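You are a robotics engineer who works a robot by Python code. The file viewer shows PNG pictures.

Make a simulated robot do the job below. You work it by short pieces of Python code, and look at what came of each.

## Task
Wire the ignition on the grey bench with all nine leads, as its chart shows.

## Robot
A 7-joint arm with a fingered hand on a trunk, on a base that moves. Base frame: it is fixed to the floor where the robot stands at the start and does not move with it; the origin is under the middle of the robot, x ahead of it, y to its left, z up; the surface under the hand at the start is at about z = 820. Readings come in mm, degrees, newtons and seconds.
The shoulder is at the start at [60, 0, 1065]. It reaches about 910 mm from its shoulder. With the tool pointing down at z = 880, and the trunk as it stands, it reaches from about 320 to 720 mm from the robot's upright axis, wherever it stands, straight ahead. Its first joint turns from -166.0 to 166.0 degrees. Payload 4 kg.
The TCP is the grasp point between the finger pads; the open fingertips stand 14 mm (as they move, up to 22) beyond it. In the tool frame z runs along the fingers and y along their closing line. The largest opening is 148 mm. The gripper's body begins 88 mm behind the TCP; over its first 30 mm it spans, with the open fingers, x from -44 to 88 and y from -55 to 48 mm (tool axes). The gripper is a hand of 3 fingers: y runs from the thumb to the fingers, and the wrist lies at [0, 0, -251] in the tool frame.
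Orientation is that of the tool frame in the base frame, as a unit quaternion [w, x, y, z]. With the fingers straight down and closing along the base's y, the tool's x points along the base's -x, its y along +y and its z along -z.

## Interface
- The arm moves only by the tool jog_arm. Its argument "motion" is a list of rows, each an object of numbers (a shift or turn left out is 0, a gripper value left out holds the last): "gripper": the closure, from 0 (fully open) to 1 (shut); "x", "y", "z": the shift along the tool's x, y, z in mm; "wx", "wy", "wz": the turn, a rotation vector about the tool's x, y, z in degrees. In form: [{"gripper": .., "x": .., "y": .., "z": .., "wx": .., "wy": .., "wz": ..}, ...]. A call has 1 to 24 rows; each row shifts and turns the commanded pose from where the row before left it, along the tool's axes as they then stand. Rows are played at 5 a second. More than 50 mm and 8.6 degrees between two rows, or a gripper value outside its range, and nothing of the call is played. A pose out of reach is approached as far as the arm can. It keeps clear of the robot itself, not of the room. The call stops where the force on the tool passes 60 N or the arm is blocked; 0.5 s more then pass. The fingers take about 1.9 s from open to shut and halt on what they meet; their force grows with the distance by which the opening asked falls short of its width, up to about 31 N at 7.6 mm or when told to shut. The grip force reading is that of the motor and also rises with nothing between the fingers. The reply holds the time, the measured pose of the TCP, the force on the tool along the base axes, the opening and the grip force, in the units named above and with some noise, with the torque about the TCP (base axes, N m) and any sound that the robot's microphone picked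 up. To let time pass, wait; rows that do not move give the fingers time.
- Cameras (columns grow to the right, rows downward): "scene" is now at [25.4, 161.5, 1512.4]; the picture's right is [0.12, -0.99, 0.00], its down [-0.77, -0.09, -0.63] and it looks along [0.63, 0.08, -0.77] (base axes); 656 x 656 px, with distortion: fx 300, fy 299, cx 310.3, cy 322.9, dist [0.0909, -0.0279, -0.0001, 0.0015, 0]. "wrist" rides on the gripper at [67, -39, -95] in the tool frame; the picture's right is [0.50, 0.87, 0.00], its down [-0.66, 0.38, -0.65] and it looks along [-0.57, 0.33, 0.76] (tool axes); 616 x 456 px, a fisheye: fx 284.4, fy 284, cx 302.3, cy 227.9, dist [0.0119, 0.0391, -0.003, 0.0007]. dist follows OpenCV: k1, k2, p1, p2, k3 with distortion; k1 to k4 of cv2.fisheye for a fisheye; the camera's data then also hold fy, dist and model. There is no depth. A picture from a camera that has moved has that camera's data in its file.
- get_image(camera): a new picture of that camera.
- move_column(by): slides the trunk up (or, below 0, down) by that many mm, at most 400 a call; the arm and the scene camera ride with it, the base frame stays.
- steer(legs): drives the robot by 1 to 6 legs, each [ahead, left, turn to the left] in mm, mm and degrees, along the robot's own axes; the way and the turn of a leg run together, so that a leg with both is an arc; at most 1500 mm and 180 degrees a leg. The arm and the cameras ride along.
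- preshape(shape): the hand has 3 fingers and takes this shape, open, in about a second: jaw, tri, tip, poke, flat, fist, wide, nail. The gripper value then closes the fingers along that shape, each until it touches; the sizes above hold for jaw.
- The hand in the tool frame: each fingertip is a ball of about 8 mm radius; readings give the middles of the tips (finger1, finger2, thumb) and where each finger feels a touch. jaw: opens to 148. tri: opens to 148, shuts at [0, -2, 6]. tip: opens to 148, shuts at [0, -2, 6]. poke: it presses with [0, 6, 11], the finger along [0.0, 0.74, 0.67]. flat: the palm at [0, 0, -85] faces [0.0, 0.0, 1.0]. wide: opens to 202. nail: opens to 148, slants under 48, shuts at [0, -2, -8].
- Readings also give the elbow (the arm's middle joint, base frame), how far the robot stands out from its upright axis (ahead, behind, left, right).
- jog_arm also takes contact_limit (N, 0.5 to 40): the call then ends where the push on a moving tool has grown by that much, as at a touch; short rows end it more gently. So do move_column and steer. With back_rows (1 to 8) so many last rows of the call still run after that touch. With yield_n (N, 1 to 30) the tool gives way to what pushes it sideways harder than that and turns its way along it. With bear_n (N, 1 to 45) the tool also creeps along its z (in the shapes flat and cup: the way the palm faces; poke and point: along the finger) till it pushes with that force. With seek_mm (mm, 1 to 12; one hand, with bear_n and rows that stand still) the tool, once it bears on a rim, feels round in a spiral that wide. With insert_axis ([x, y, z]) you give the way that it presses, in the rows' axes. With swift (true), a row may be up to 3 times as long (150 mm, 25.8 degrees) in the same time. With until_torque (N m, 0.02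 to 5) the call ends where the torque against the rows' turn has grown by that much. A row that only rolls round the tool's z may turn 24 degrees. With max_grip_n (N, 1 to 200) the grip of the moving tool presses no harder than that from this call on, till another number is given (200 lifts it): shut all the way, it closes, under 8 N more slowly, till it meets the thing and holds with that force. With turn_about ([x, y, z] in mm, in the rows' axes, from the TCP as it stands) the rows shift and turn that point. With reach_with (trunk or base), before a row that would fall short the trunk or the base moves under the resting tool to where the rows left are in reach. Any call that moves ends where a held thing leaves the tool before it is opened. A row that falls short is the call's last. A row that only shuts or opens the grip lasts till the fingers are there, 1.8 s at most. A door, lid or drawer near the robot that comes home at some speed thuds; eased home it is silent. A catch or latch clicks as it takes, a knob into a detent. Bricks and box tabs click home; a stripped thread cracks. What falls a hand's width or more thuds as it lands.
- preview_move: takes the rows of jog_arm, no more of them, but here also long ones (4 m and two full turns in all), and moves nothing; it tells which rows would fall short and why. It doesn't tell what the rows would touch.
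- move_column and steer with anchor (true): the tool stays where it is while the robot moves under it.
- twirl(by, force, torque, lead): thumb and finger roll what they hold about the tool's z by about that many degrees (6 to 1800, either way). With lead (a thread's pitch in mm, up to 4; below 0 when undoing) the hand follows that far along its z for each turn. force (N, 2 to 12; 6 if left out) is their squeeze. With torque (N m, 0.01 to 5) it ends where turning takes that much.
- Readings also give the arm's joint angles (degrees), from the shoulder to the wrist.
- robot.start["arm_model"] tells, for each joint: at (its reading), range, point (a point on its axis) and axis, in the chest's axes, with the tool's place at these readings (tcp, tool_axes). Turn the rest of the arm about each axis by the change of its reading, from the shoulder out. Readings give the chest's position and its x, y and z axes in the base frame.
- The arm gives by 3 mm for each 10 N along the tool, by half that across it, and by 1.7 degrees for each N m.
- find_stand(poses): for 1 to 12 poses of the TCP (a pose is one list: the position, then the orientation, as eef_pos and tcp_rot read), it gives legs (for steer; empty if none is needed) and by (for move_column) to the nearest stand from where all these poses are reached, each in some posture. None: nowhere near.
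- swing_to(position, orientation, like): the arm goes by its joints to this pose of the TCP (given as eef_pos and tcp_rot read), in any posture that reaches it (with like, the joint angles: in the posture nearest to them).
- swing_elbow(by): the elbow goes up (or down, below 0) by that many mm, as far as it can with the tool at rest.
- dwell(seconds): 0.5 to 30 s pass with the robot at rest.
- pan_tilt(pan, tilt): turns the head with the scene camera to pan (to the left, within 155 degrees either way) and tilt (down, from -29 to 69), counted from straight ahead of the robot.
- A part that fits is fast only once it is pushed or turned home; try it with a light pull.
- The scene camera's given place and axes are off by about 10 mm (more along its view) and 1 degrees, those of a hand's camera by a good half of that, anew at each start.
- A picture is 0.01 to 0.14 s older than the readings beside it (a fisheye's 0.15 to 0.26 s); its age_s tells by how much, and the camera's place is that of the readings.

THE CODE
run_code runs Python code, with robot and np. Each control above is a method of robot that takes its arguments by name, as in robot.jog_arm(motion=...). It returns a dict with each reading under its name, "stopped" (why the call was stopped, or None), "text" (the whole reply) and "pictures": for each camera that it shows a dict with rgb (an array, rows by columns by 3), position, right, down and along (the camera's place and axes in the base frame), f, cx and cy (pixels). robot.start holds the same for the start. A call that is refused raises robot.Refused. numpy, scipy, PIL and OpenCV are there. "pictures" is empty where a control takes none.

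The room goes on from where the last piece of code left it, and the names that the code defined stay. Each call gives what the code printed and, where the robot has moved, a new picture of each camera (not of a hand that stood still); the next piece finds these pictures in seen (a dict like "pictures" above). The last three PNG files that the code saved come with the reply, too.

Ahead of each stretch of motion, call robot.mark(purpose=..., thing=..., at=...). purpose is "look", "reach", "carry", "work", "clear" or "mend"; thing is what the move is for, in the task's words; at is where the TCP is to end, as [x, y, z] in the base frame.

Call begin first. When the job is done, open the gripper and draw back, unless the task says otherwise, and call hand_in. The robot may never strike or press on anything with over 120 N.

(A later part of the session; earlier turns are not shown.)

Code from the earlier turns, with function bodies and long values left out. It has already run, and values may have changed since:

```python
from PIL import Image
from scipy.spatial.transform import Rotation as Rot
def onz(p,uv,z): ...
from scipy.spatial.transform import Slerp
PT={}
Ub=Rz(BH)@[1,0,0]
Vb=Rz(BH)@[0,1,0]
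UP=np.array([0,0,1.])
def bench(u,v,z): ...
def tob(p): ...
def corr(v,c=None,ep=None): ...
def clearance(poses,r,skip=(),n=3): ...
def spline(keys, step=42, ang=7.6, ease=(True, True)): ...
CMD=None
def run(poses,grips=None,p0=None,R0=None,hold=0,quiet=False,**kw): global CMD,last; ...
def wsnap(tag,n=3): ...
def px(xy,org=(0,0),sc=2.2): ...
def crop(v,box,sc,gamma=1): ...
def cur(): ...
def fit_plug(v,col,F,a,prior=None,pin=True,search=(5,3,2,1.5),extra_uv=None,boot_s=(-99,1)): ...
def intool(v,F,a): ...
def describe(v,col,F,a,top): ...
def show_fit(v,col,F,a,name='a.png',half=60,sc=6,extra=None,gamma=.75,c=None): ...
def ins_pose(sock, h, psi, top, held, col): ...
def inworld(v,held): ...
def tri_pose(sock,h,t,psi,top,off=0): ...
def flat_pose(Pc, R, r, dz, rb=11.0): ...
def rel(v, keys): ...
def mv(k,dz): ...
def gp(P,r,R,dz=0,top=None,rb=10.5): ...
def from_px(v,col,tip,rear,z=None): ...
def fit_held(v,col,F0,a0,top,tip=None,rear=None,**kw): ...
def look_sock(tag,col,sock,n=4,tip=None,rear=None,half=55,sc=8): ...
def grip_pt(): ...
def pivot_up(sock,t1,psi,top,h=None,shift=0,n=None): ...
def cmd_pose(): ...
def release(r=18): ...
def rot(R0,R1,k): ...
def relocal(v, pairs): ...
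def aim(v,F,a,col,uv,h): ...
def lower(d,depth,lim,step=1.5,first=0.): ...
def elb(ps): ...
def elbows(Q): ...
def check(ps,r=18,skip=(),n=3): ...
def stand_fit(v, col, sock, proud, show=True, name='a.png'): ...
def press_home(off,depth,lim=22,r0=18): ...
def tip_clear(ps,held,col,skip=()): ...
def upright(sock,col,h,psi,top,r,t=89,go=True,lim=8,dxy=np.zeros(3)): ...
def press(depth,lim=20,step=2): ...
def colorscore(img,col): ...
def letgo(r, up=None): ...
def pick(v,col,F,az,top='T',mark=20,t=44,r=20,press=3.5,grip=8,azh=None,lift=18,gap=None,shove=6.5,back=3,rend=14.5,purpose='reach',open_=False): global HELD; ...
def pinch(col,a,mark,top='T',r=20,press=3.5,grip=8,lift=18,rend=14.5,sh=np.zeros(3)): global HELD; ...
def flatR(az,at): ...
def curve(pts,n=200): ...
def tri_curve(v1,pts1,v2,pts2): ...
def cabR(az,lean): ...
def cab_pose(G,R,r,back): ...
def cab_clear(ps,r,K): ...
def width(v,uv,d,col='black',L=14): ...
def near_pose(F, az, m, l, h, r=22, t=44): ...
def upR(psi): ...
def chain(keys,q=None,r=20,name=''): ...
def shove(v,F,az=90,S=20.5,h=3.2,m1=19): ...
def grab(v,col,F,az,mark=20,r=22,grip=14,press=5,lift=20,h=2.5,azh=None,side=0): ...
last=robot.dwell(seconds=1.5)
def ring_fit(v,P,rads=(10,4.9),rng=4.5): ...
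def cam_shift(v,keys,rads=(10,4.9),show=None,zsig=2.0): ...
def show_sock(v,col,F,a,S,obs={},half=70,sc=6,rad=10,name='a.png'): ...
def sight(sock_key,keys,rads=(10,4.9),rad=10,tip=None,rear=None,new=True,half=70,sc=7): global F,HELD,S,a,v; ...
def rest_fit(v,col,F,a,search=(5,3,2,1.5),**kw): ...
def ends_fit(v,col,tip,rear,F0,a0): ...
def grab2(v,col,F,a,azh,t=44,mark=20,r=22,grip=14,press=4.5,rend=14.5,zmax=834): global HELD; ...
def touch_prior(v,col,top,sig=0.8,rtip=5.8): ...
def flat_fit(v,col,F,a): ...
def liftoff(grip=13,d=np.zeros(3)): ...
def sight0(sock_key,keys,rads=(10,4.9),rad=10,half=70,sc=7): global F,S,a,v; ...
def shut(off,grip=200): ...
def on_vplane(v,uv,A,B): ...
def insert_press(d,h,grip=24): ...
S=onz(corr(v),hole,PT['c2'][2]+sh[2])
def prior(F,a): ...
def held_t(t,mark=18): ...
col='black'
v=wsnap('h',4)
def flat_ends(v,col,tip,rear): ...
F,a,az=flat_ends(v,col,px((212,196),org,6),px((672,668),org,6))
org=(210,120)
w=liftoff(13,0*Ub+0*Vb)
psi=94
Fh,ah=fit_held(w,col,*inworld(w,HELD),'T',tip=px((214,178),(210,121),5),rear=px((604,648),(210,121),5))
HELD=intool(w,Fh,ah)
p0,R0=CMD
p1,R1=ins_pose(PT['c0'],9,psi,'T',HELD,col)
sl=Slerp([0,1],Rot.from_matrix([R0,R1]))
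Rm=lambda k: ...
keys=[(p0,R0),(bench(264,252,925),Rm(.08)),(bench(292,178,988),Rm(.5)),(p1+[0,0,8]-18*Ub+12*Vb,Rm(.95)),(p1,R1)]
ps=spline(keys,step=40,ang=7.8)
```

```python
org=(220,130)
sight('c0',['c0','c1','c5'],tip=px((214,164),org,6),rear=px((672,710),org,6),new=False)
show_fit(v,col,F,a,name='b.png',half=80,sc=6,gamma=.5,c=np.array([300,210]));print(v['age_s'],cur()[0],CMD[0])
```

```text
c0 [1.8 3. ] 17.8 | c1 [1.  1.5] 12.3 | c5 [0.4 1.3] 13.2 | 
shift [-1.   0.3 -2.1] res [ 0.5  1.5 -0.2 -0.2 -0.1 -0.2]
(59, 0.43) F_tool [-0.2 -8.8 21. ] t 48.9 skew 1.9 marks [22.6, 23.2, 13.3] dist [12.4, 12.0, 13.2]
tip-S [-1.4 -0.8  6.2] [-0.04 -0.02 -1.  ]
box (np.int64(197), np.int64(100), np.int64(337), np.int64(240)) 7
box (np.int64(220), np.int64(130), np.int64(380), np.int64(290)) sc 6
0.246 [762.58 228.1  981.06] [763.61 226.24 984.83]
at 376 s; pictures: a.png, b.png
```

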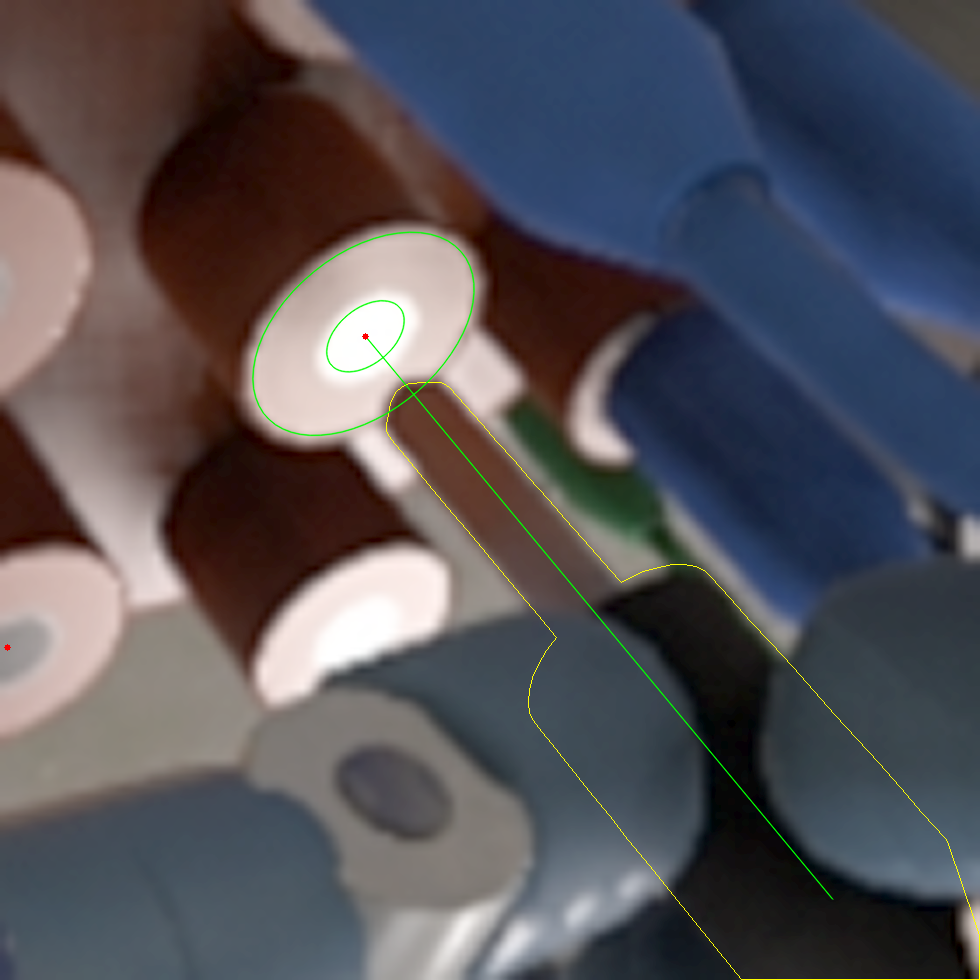

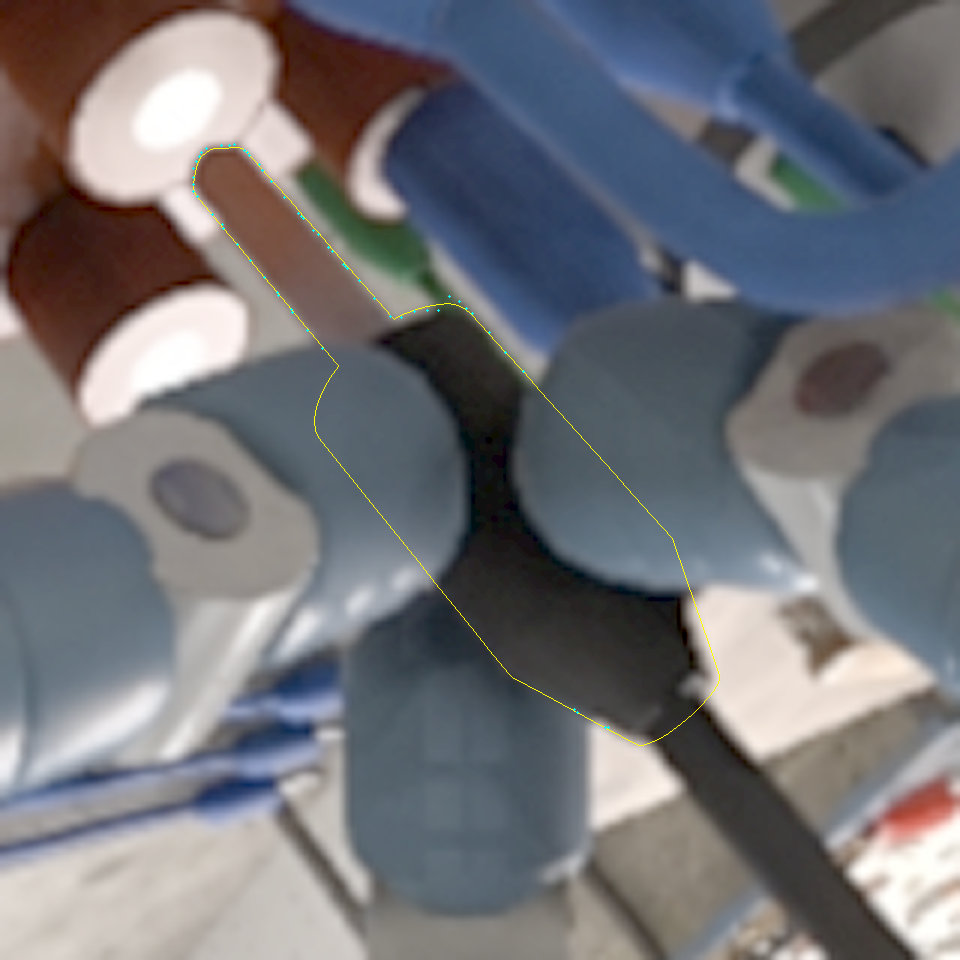

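```python
p0,R0=CMD;run([(p0+[.6,.9,-3.5],R0)],hold=2)
sight0('c0',['c0','c1','c5'],half=50,sc=9)
```

```text
t 377.1 stop None p [764.6 229.3 978. ] F [0.1, -0.7, -0.8] M [0.03, 0.03, 0.03] w 19.8 ff 13.0 tips [[12.8, 4.4, 3.2], [-11.4, 6.2, 2.8], [-0.7, -10.7, 2.2]] q [-37, 51, -25, 65, -22, 80, 111] {'mean force': [0.46, 0.53, -0.86], 'touch': [[7.0, 4.7, 3.3], [-6.4, 6.3, 3.2], [0.3, -5.6, 7.5]]}
   err [ 0.4  2.2 -3.3] [ 0.   -0.04  0.36]
c0 [0.8 1.6] 16.2 | c1 [-0.3  0.2] 12.4 | c5 [-0.4  0.4] 12.8 | 
shift [-1.2 -0.2 -1. ] res [ 0.5  1.4 -0.6 -0.3  0.  -0.2]
tip-S [0.2 0.6 3.2] [-0.04 -0.03 -1.  ]
box (np.int64(219), np.int64(122), np.int64(319), np.int64(222)) 9
at 377 s; pictures: scene, wrist, a.png
```

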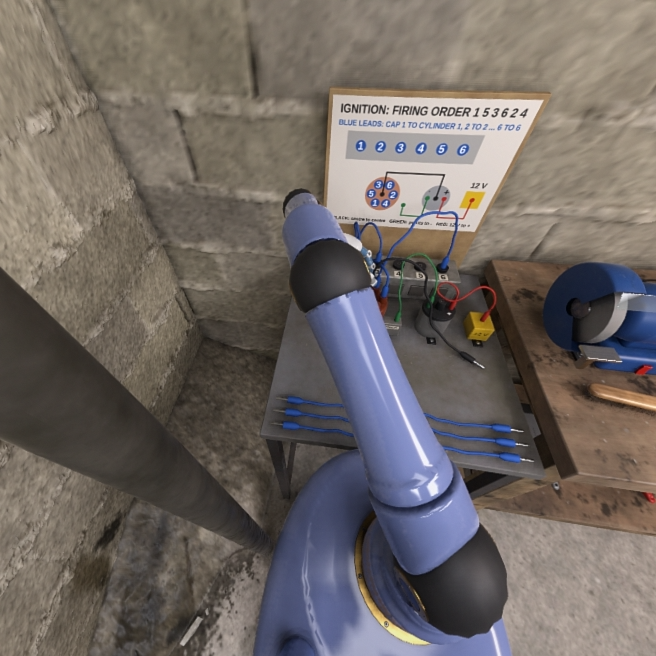

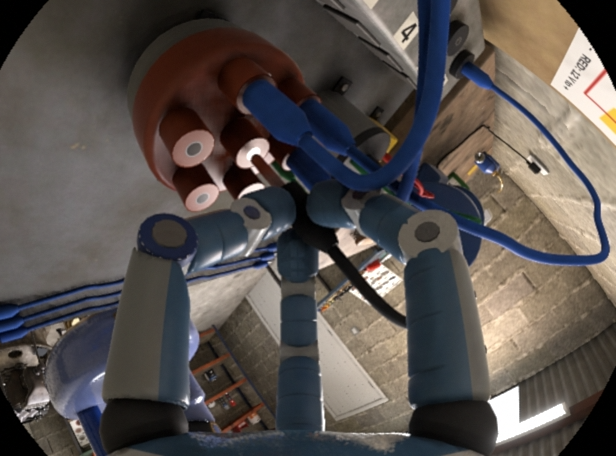

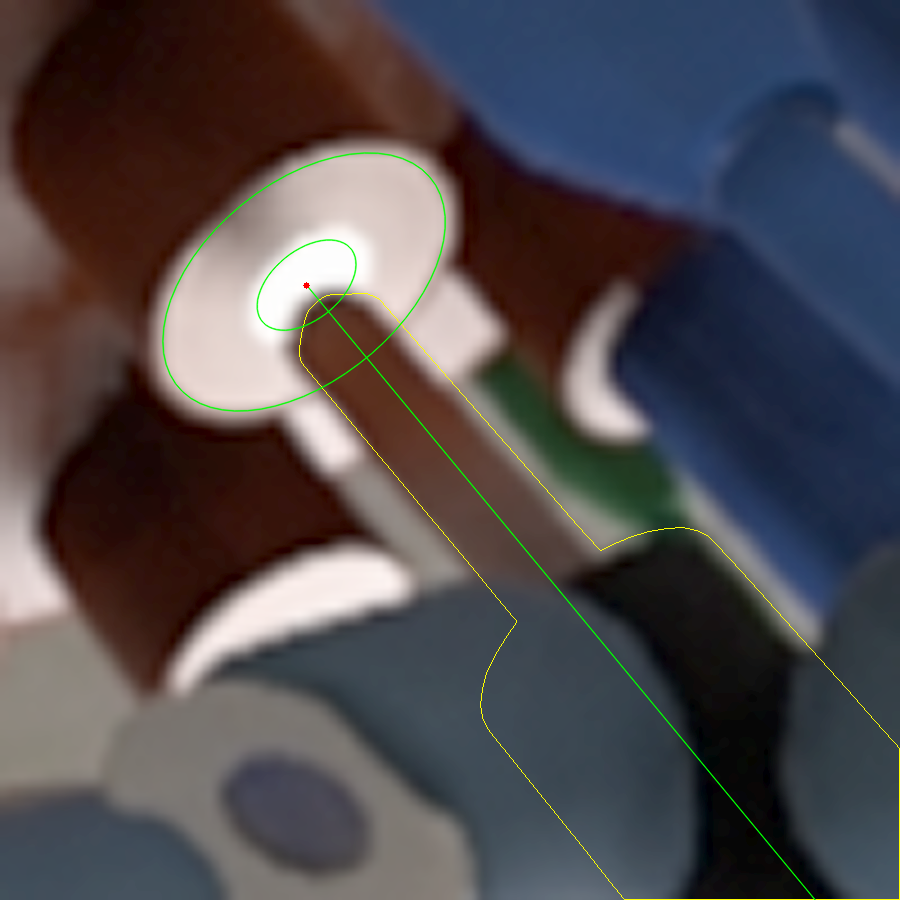

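```python
robot.mark(purpose='work',thing='black lead: put the pin into the centre of the cap',at=list(v['tcp']-[0,0,15]))
lower(np.array([.2,-.4,0]),19,3.5,step=2)
v=wsnap('s',3);Image.fromarray(crop(v,(200,60,500,300),4,.5)).save('b.png')
for t,ps_ in ((72,112),(80,115),(87,118)):
    print(t,ps_);upright(PT['c0'],col,39,ps_,'T',20,t=t,go=False)
```

```text
t 379.2 stop stopped in row 8: the force on the tool changed by as much as was asked; the commanded pose now lies on the row's line, as far along as the tool got p [764.6 228.5 969.2] F [-0.5, -0.7, 1.4] M [0.05, -0.07, 0.0] w 18.1 ff 12.8 tips [[13.6, 4.7, 4.0], [-12.9, 5.1, 2.5], [0.0, -8.0, 2.0]] q [-37, 51, -25, 66, -22, 79, 111] {'touch': [[7.5, 5.0, 2.6], [-7.3, 5.1, 3.1], [-0.2, -4.8, 7.6]], 'stopped in row 8': "the force on the tool changed by as much as was asked; the commanded pose now lies on the row's line, as far along as the tool got"}
   err [ 0.2 -0.5 11.1] [ 0.03 -0.23 -0.07]
moved [-0.3 -0.7 -7.9]
72 112
n 6 q end [-23.  37. -14.  79. -11.  62.  85.   0.] qmin [-37.  37. -25.  68. -21.  62.  85.] qmax [-23.  49. -14.  79. -11.  76. 109.   0.] pole min 252.0 end 287.0 elbow [ 437.  299. 1311.]
[('plc6', (6.6, 5, 8)), ('plc3', (10.2, 5, 8)), ('plc2', (11.1, 5, 16))]
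[0.9, 1.1, 1.6, 2.4, 3.1, 3.0]
80 115
n 7 q end [-17.  37. -10.  77.  -4.  64.  76.   0.] qmin [-36.  37. -24.  68. -21.  64.  76.] qmax [-17.  49. -10.  77.  -4.  76. 109.   0.] pole min 253.0 end 309.0 elbow [ 440.  276. 1312.]
[('plc6', (6.5, 6, 8)), ('plc3', (9.0, 6, 8)), ('plc2', (9.4, 6, 16))]
[0.8, 0.9, 1.3, 1.9, 2.7, 3.5, 3.7]
87 118
n 8 q end [-11.  38.  -6.  75.   1.  67.  68.   0.] qmin [-36.  38. -24.  68. -21.  66.  68.] qmax [-11.  49.  -6.  75.   1.  77. 109.   0.] pole min 254.0 end 329.0 elbow [ 446.  256. 1307.]
[('plc6', (6.7, 5, 8)), ('plc3', (7.9, 7, 8)), ('plc2', (8.1, 7, 16))]
[0.8, 0.8, 1.1, 1.6, 2.2, 2.9, 3.7, 4.0]
at 379 s; pictures: scene, wrist, b.png
```

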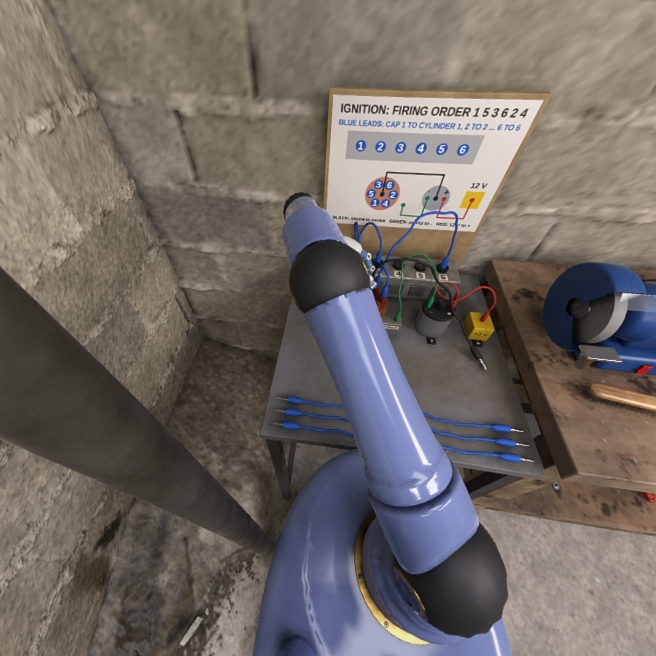

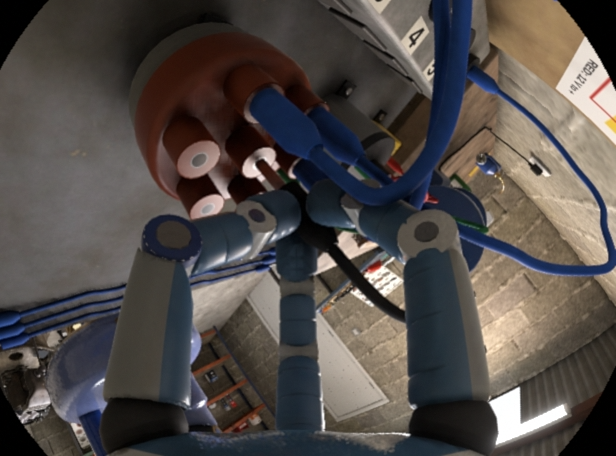

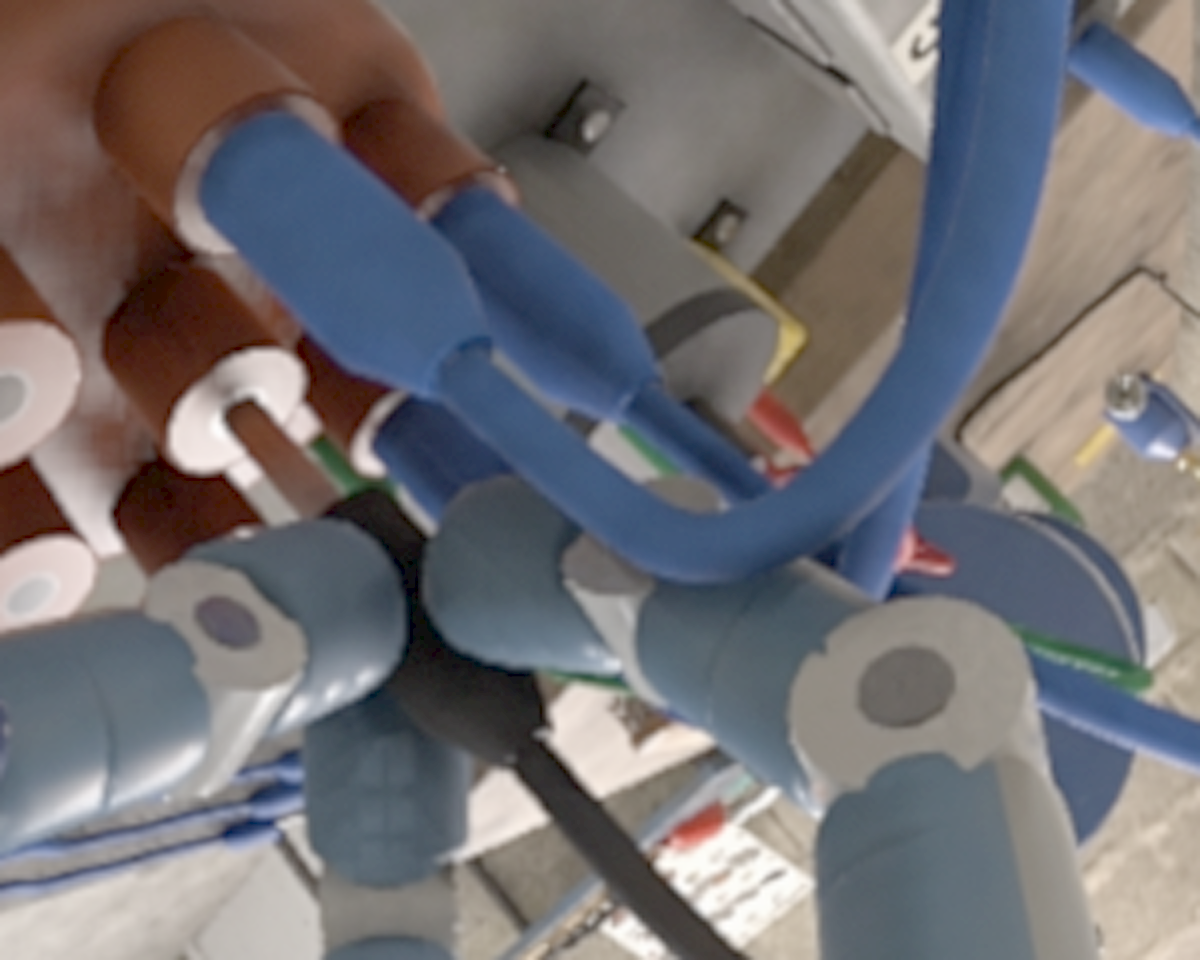

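```python
def depth_fit(v,key,keys,hole,rear,proud=21):
    global S,F,a
    sh,obs=cam_shift(v,keys,(10,4.9));S=onz(corr(v),hole,PT[key][2]+sh[2]);print(tob(S),tob(PT[key]+sh))
    pr=touch_prior(v,col,'T',sig=1.2)
    def prior(F,a):
        s=(S[2]-F[2])/a[2];return np.r_[pr(F,a),((F+s*a)-S)[:2]/.4]
    F,a,info=fit_plug(v,col,S+[0,0,proud],-UP,prior,extra_uv=[(-36.3,rear)],search=(3,2,1.5));print(info);describe(v,col,F,a,'T')
    print('front-S',tob(F)-tob(S),'tip',tob(F+30*a)-tob(S),'lean',np.degrees(np.arccos(-a[2])))
    show_fit(v,col,F,a,name='b.png',half=80,sc=6,gamma=.5,c=np.array([300,210]))
depth_fit(v,'c0',['c1','c5'],px((240,413),(200,60),4),px((532,748),(200,60),4));print(tob(F))
```

```text
c1 [0.6 0.9] 14.0 | c5 [0.3 0.9] 13.3 | 
shift [-0.2  0.5 -0.6] res [-0.1  0.1  0.1 -0.1]
[360.7   72.31 923.96] [359.85  71.13 923.96]
(73, 0.44)
F_tool [ -0.2 -10.3  21.9] t 48.1 skew 1.1 marks [23.6, 24.5, 16.4] dist [13.4, 13.3, 11.6]
front-S [ 0.52  0.36 22.15] tip [ 0.03 -0.01 -7.84] lean 1.1886161000126283
box (np.int64(220), np.int64(130), np.int64(380), np.int64(290)) sc 6
[361.22  72.67 946.12]
at 379 s; pictures: b.png
```

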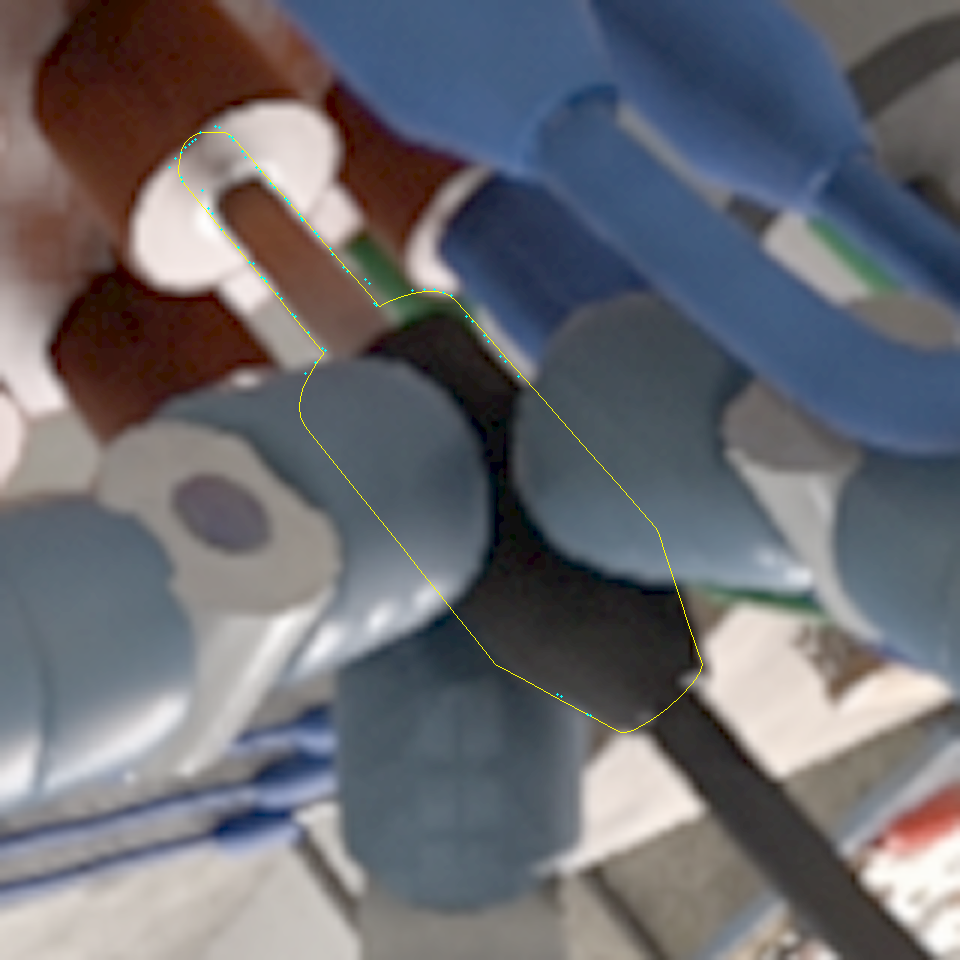

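```python
lower(np.array([-.2,-.3,0]),10,4.5,step=2)
v=wsnap('s',3);Image.fromarray(crop(v,(220,130,380,290),6,.5)).save('b.png')
```

```text
t 380.9 stop stopped in row 6: the force on the tool changed by as much as was asked; the commanded pose now lies on the row's line, as far along as the tool got p [764.8 229.  966.9] F [-0.1, 0.2, 2.3] M [0.0, -0.14, -0.03] w 18.1 ff 12.9 tips [[13.6, 4.7, 4.0], [-12.9, 5.1, 2.5], [0.0, -8.0, 2.0]] q [-38, 52, -26, 66, -22, 78, 112] {'touch': [[7.3, 4.7, 3.7], [-7.7, 5.1, 3.0], [0.4, -5.0, 6.9]], 'stopped in row 6': "the force on the tool changed by as much as was asked; the commanded pose now lies on the row's line, as far along as the tool got"}
   err [1.1 0.6 6.7] [-0.03 -0.39 -0.15]
moved [-0.3  0.1 -2.8]
at 381 s; pictures: scene, wrist, b.png
```

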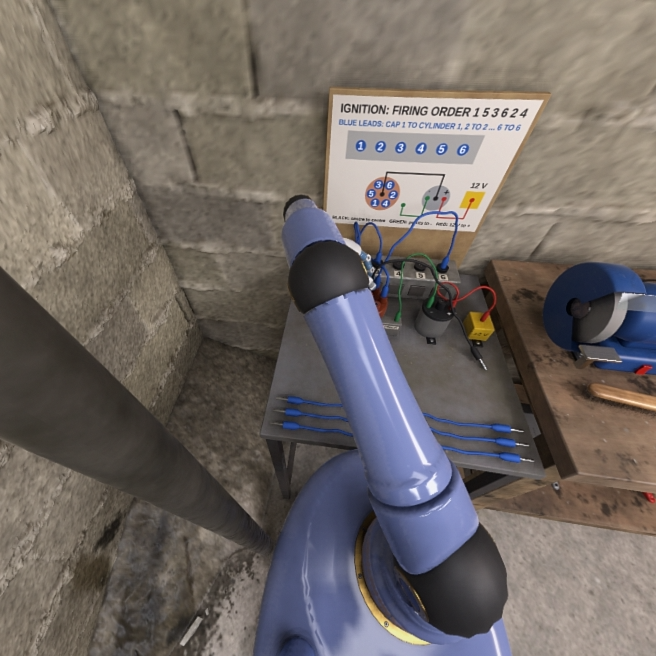

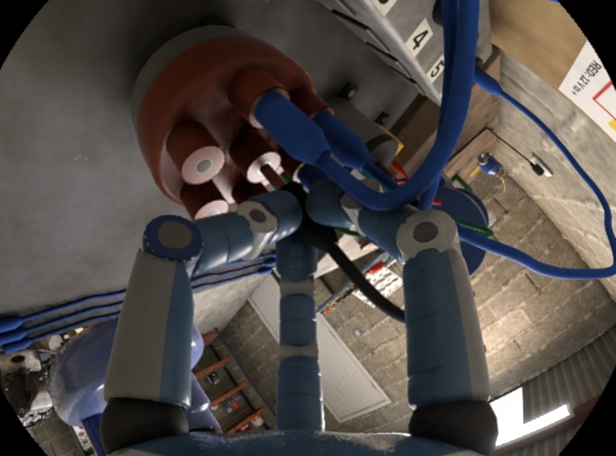

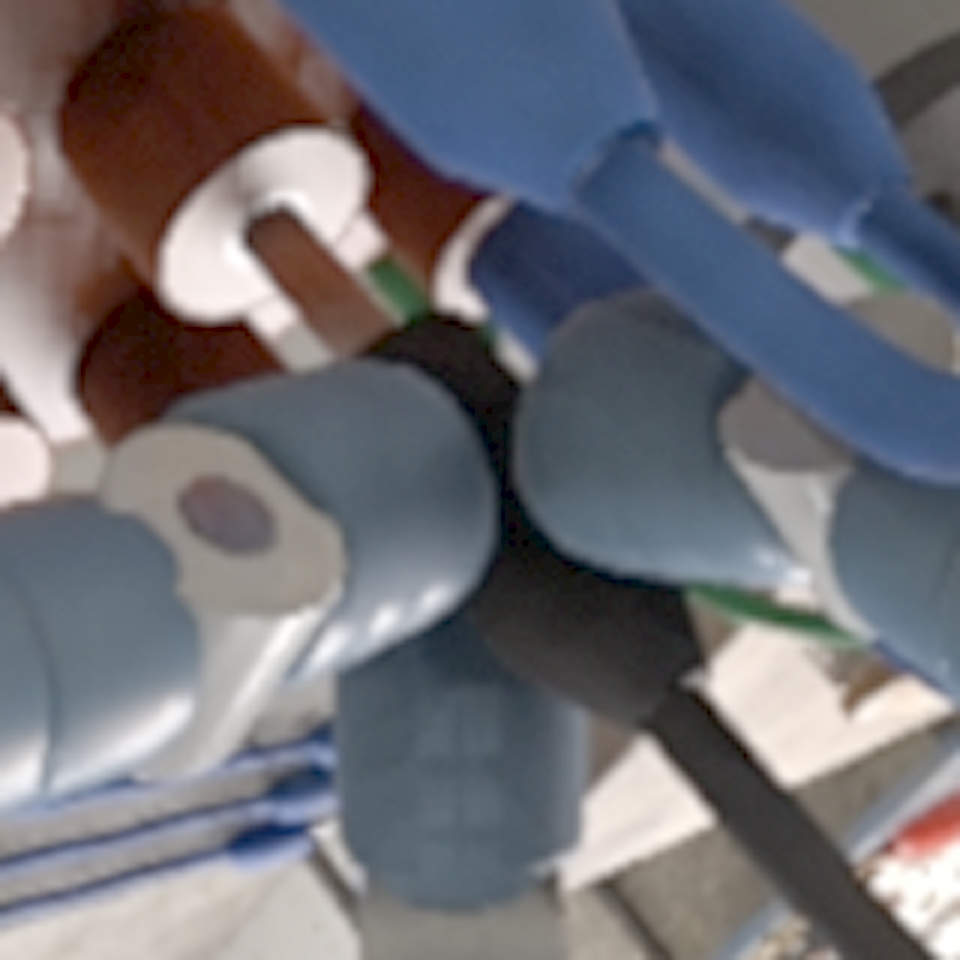

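```python
lower(np.array([0,0,0]),8,5,step=2)
v=wsnap('s',3);Image.fromarray(crop(v,(200,60,500,300),4,.5)).save('a.png');Image.fromarray(crop(v,(220,130,380,290),6,.5)).save('b.png')
```

```text
t 382.3 stop stopped in row 4: the force on the tool changed by as much as was asked; the commanded pose now lies on the row's line, as far along as the tool got p [764.4 229.  964.5] F [-0.1, 0.5, 1.6] M [0.07, -0.1, -0.01] w 17.8 ff 12.8 tips [[13.6, 4.7, 4.0], [-12.6, 5.1, 4.2], [0.0, -8.0, 2.0]] q [-37, 51, -26, 67, -22, 77, 112] {'touch': [[6.5, 5.6, 3.7], [-6.5, 5.1, 4.1], [0.0, -6.0, 8.9]], 'stopped in row 4': "the force on the tool changed by as much as was asked; the commanded pose now lies on the row's line, as far along as the tool got"}
   err [0.7 0.2 5.1] [ 0.2  -0.15  0.06]
moved [ 0.9 -0.2 -2.9]
at 382 s; pictures: scene, wrist, a.png, b.png
```

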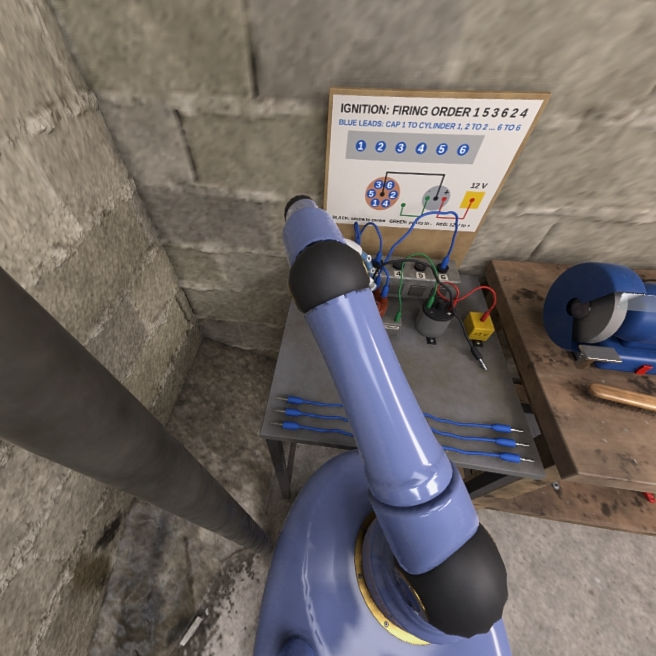

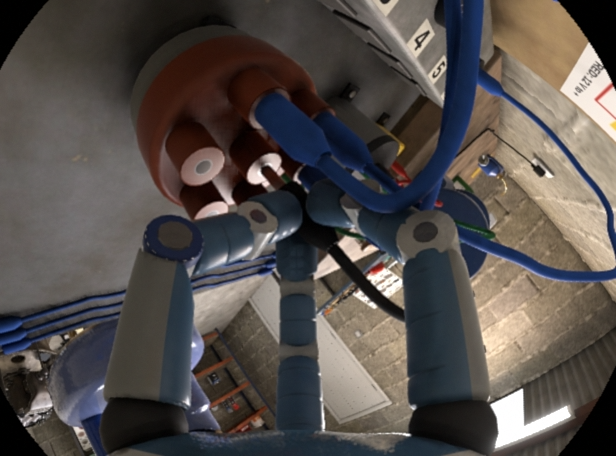

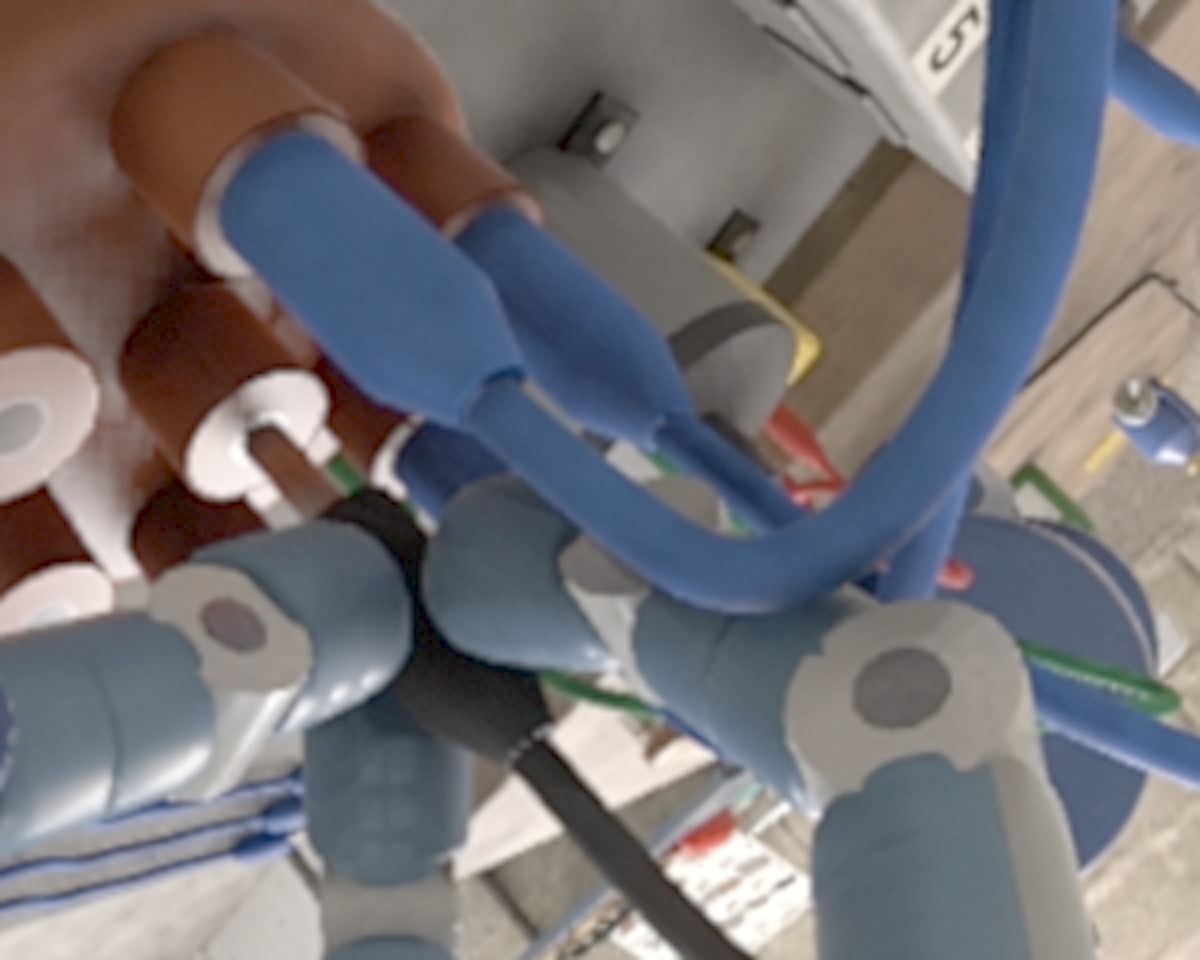

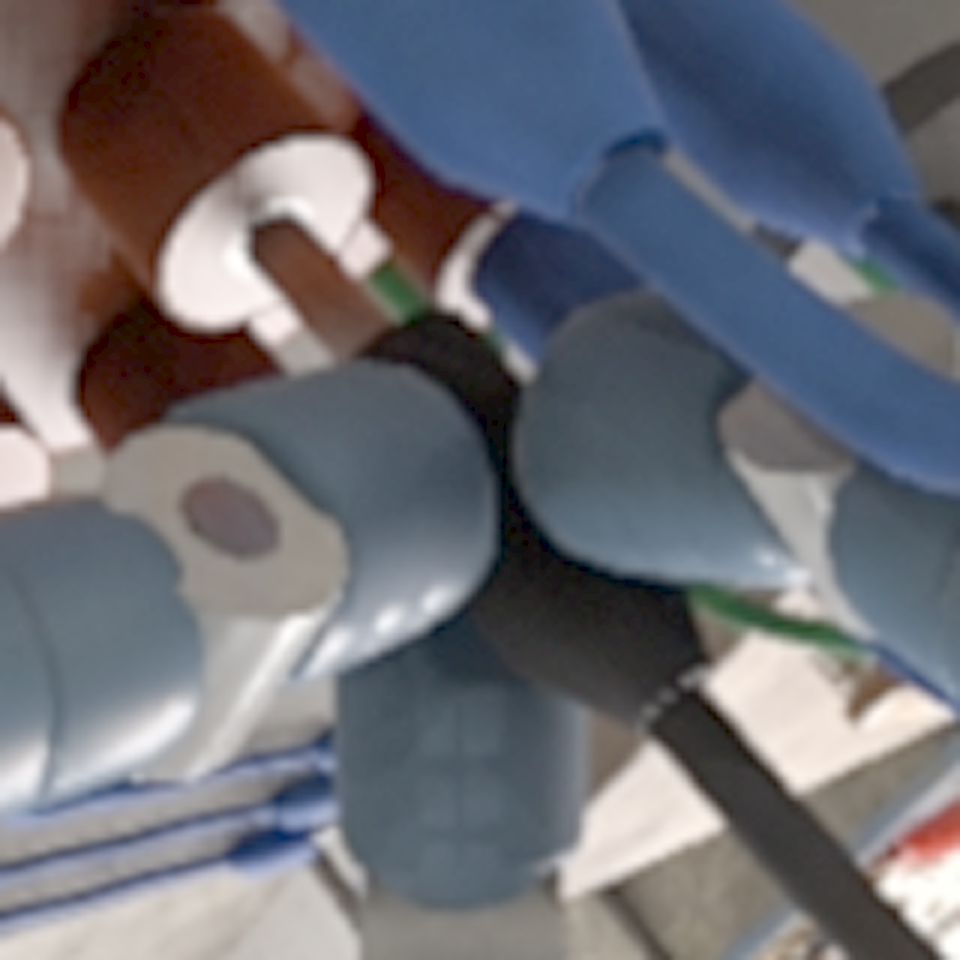

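```python
v=upright(PT['c0'],col,39,116,'T',20,t=80,dxy=np.array([-.3,.3,0]))
F,a,off=stand_fit(v,col,PT['c0']+[-.5,0,-.5],19);Image.fromarray(crop(v,(170,40,520,340),3,.5)).save('b.png')
```

```text
n 7 q end [-17.  36.  -9.  78.  -4.  63.  75.   0.] qmin [-37.  36. -25.  69. -21.  63.  75.] qmax [-17.  49.  -9.  78.  -4.  75. 110.   0.] pole min 252.0 end 309.0 elbow [ 439.  276. 1313.]
[('plc6', (7.0, 4, 8)), ('plc3', (8.7, 6, 8)), ('plc2', (9.5, 6, 16))]
[1.1, 1.3, 1.6, 2.1, 2.8, 3.5, 3.7]
t 385.6 stop None p [761.5 220.1 970. ] F [-0.6, -0.4, 1.1] M [0.0, -0.03, -0.02] w 25.6 ff 0.2 tips [[16.5, 10.5, 6.0], [-18.5, 9.6, 6.2], [0.8, -19.3, 6.5]] q [-17, 37, -10, 77, -5, 64, 75] {}
   err [-0.3 -0.8  0.5] [-0.52  0.46 -0.06]
(43, 0.28) F-sock [-1.9 -3.4 16.1] a [-0.01  0.02 -1.  ] grip at 23.9 offset [-1.7 -3.5 -0.1] tool [-2.6  2.8  0.6]
box (np.int64(227), np.int64(126), np.int64(367), np.int64(266)) sc 5
at 386 s; pictures: scene, wrist, a.png, b.png
```

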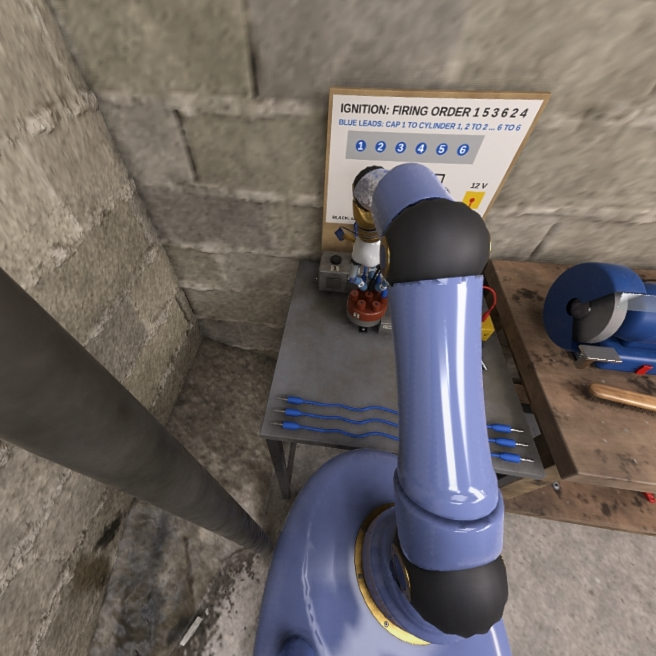

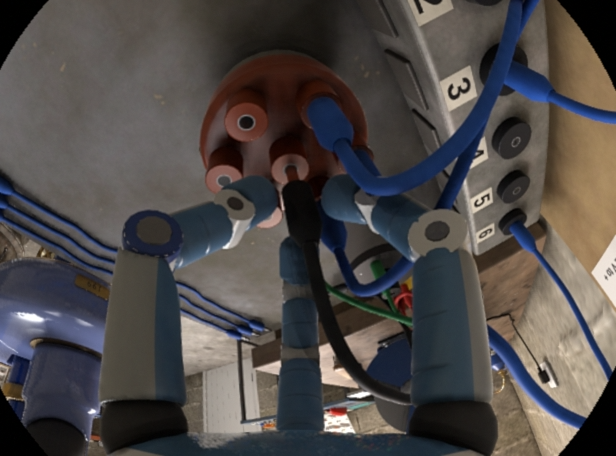

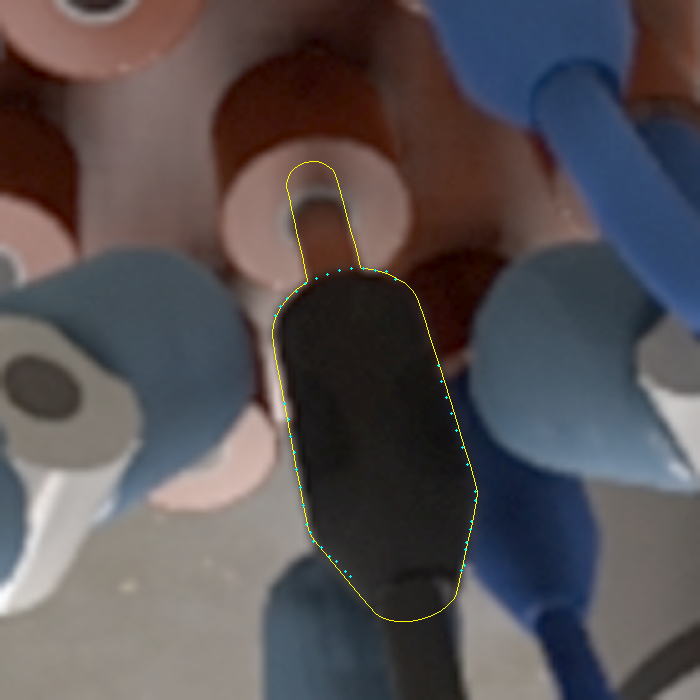

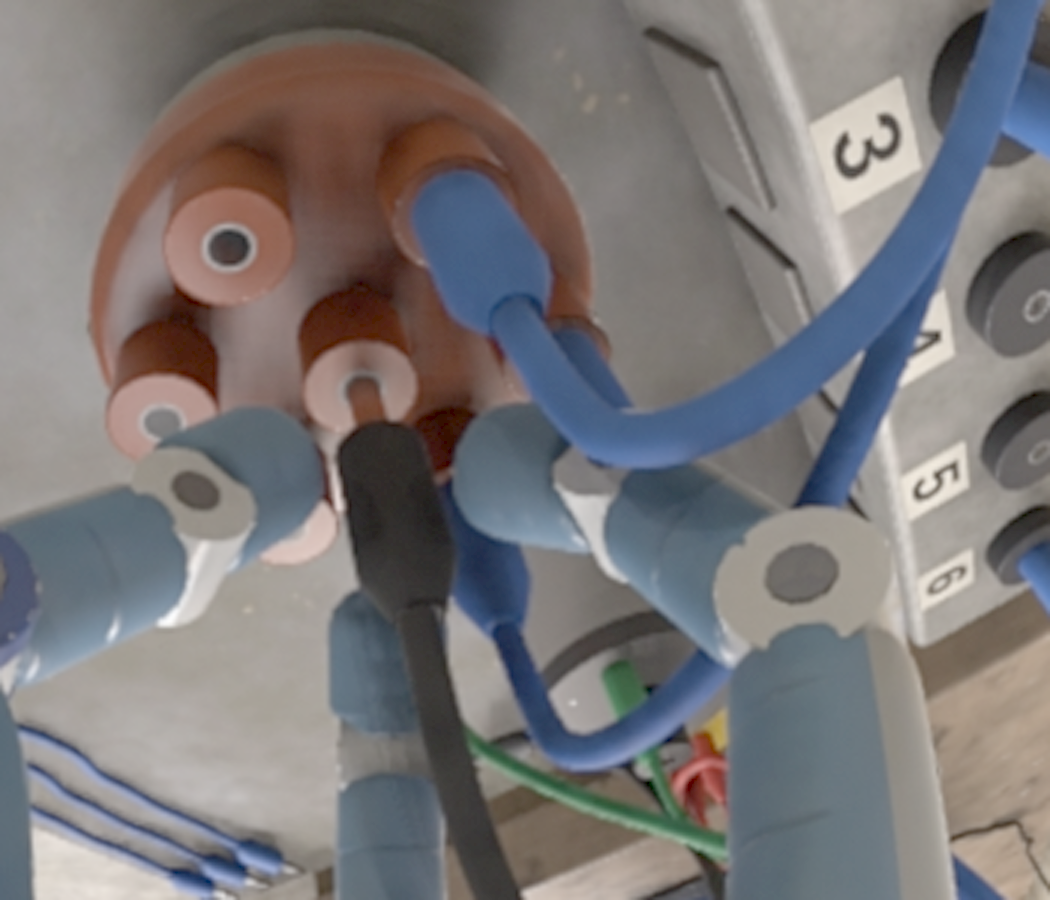

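```python
rr=shut(np.array([-.5,-1.0,-2.5]),28)
v=wsnap('s',3);Image.fromarray(crop(v,(220,130,380,290),6,.5)).save('b.png')
if rr.max()<17 and rr.min()>9 and last['force'][2]<8:
    press(30,lim=22,step=2.5);v=wsnap('s',3);Image.fromarray(crop(v,(220,130,380,290),6,.5)).save('c.png')
```

```text
shut [-0.2, 0.9, 0.6] 23.6 [[6.3, 4.7, 6.0], [-6.2, 5.0, 5.5], [0.3, -7.7, 8.3]] r [13.7 14.  13.1] z [6.7 7.1 6. ]
t 389.2 stop None p [761.5 220.8 944.9] F [0.1, 3.4, 21.0] M [0.03, -0.05, 0.02] w 15.3 ff 28.3 tips [[11.3, 6.5, 5.9], [-10.0, 6.7, 5.3], [-0.7, -11.7, 3.4]] q [-17, 38, -10, 80, -4, 60, 76] {'touch': [[7.3, 4.8, 4.6], [-6.1, 3.6, 4.2], [1.4, -7.6, 4.0]], 'heard': 'snap'}
   err [-0.7  0.1  8.5] [ 0.05 -0.45  0.03]
HEARD snap moved [ -1.3   0.8 -22.4]
at 389 s; pictures: scene, wrist, b.png, c.png
```

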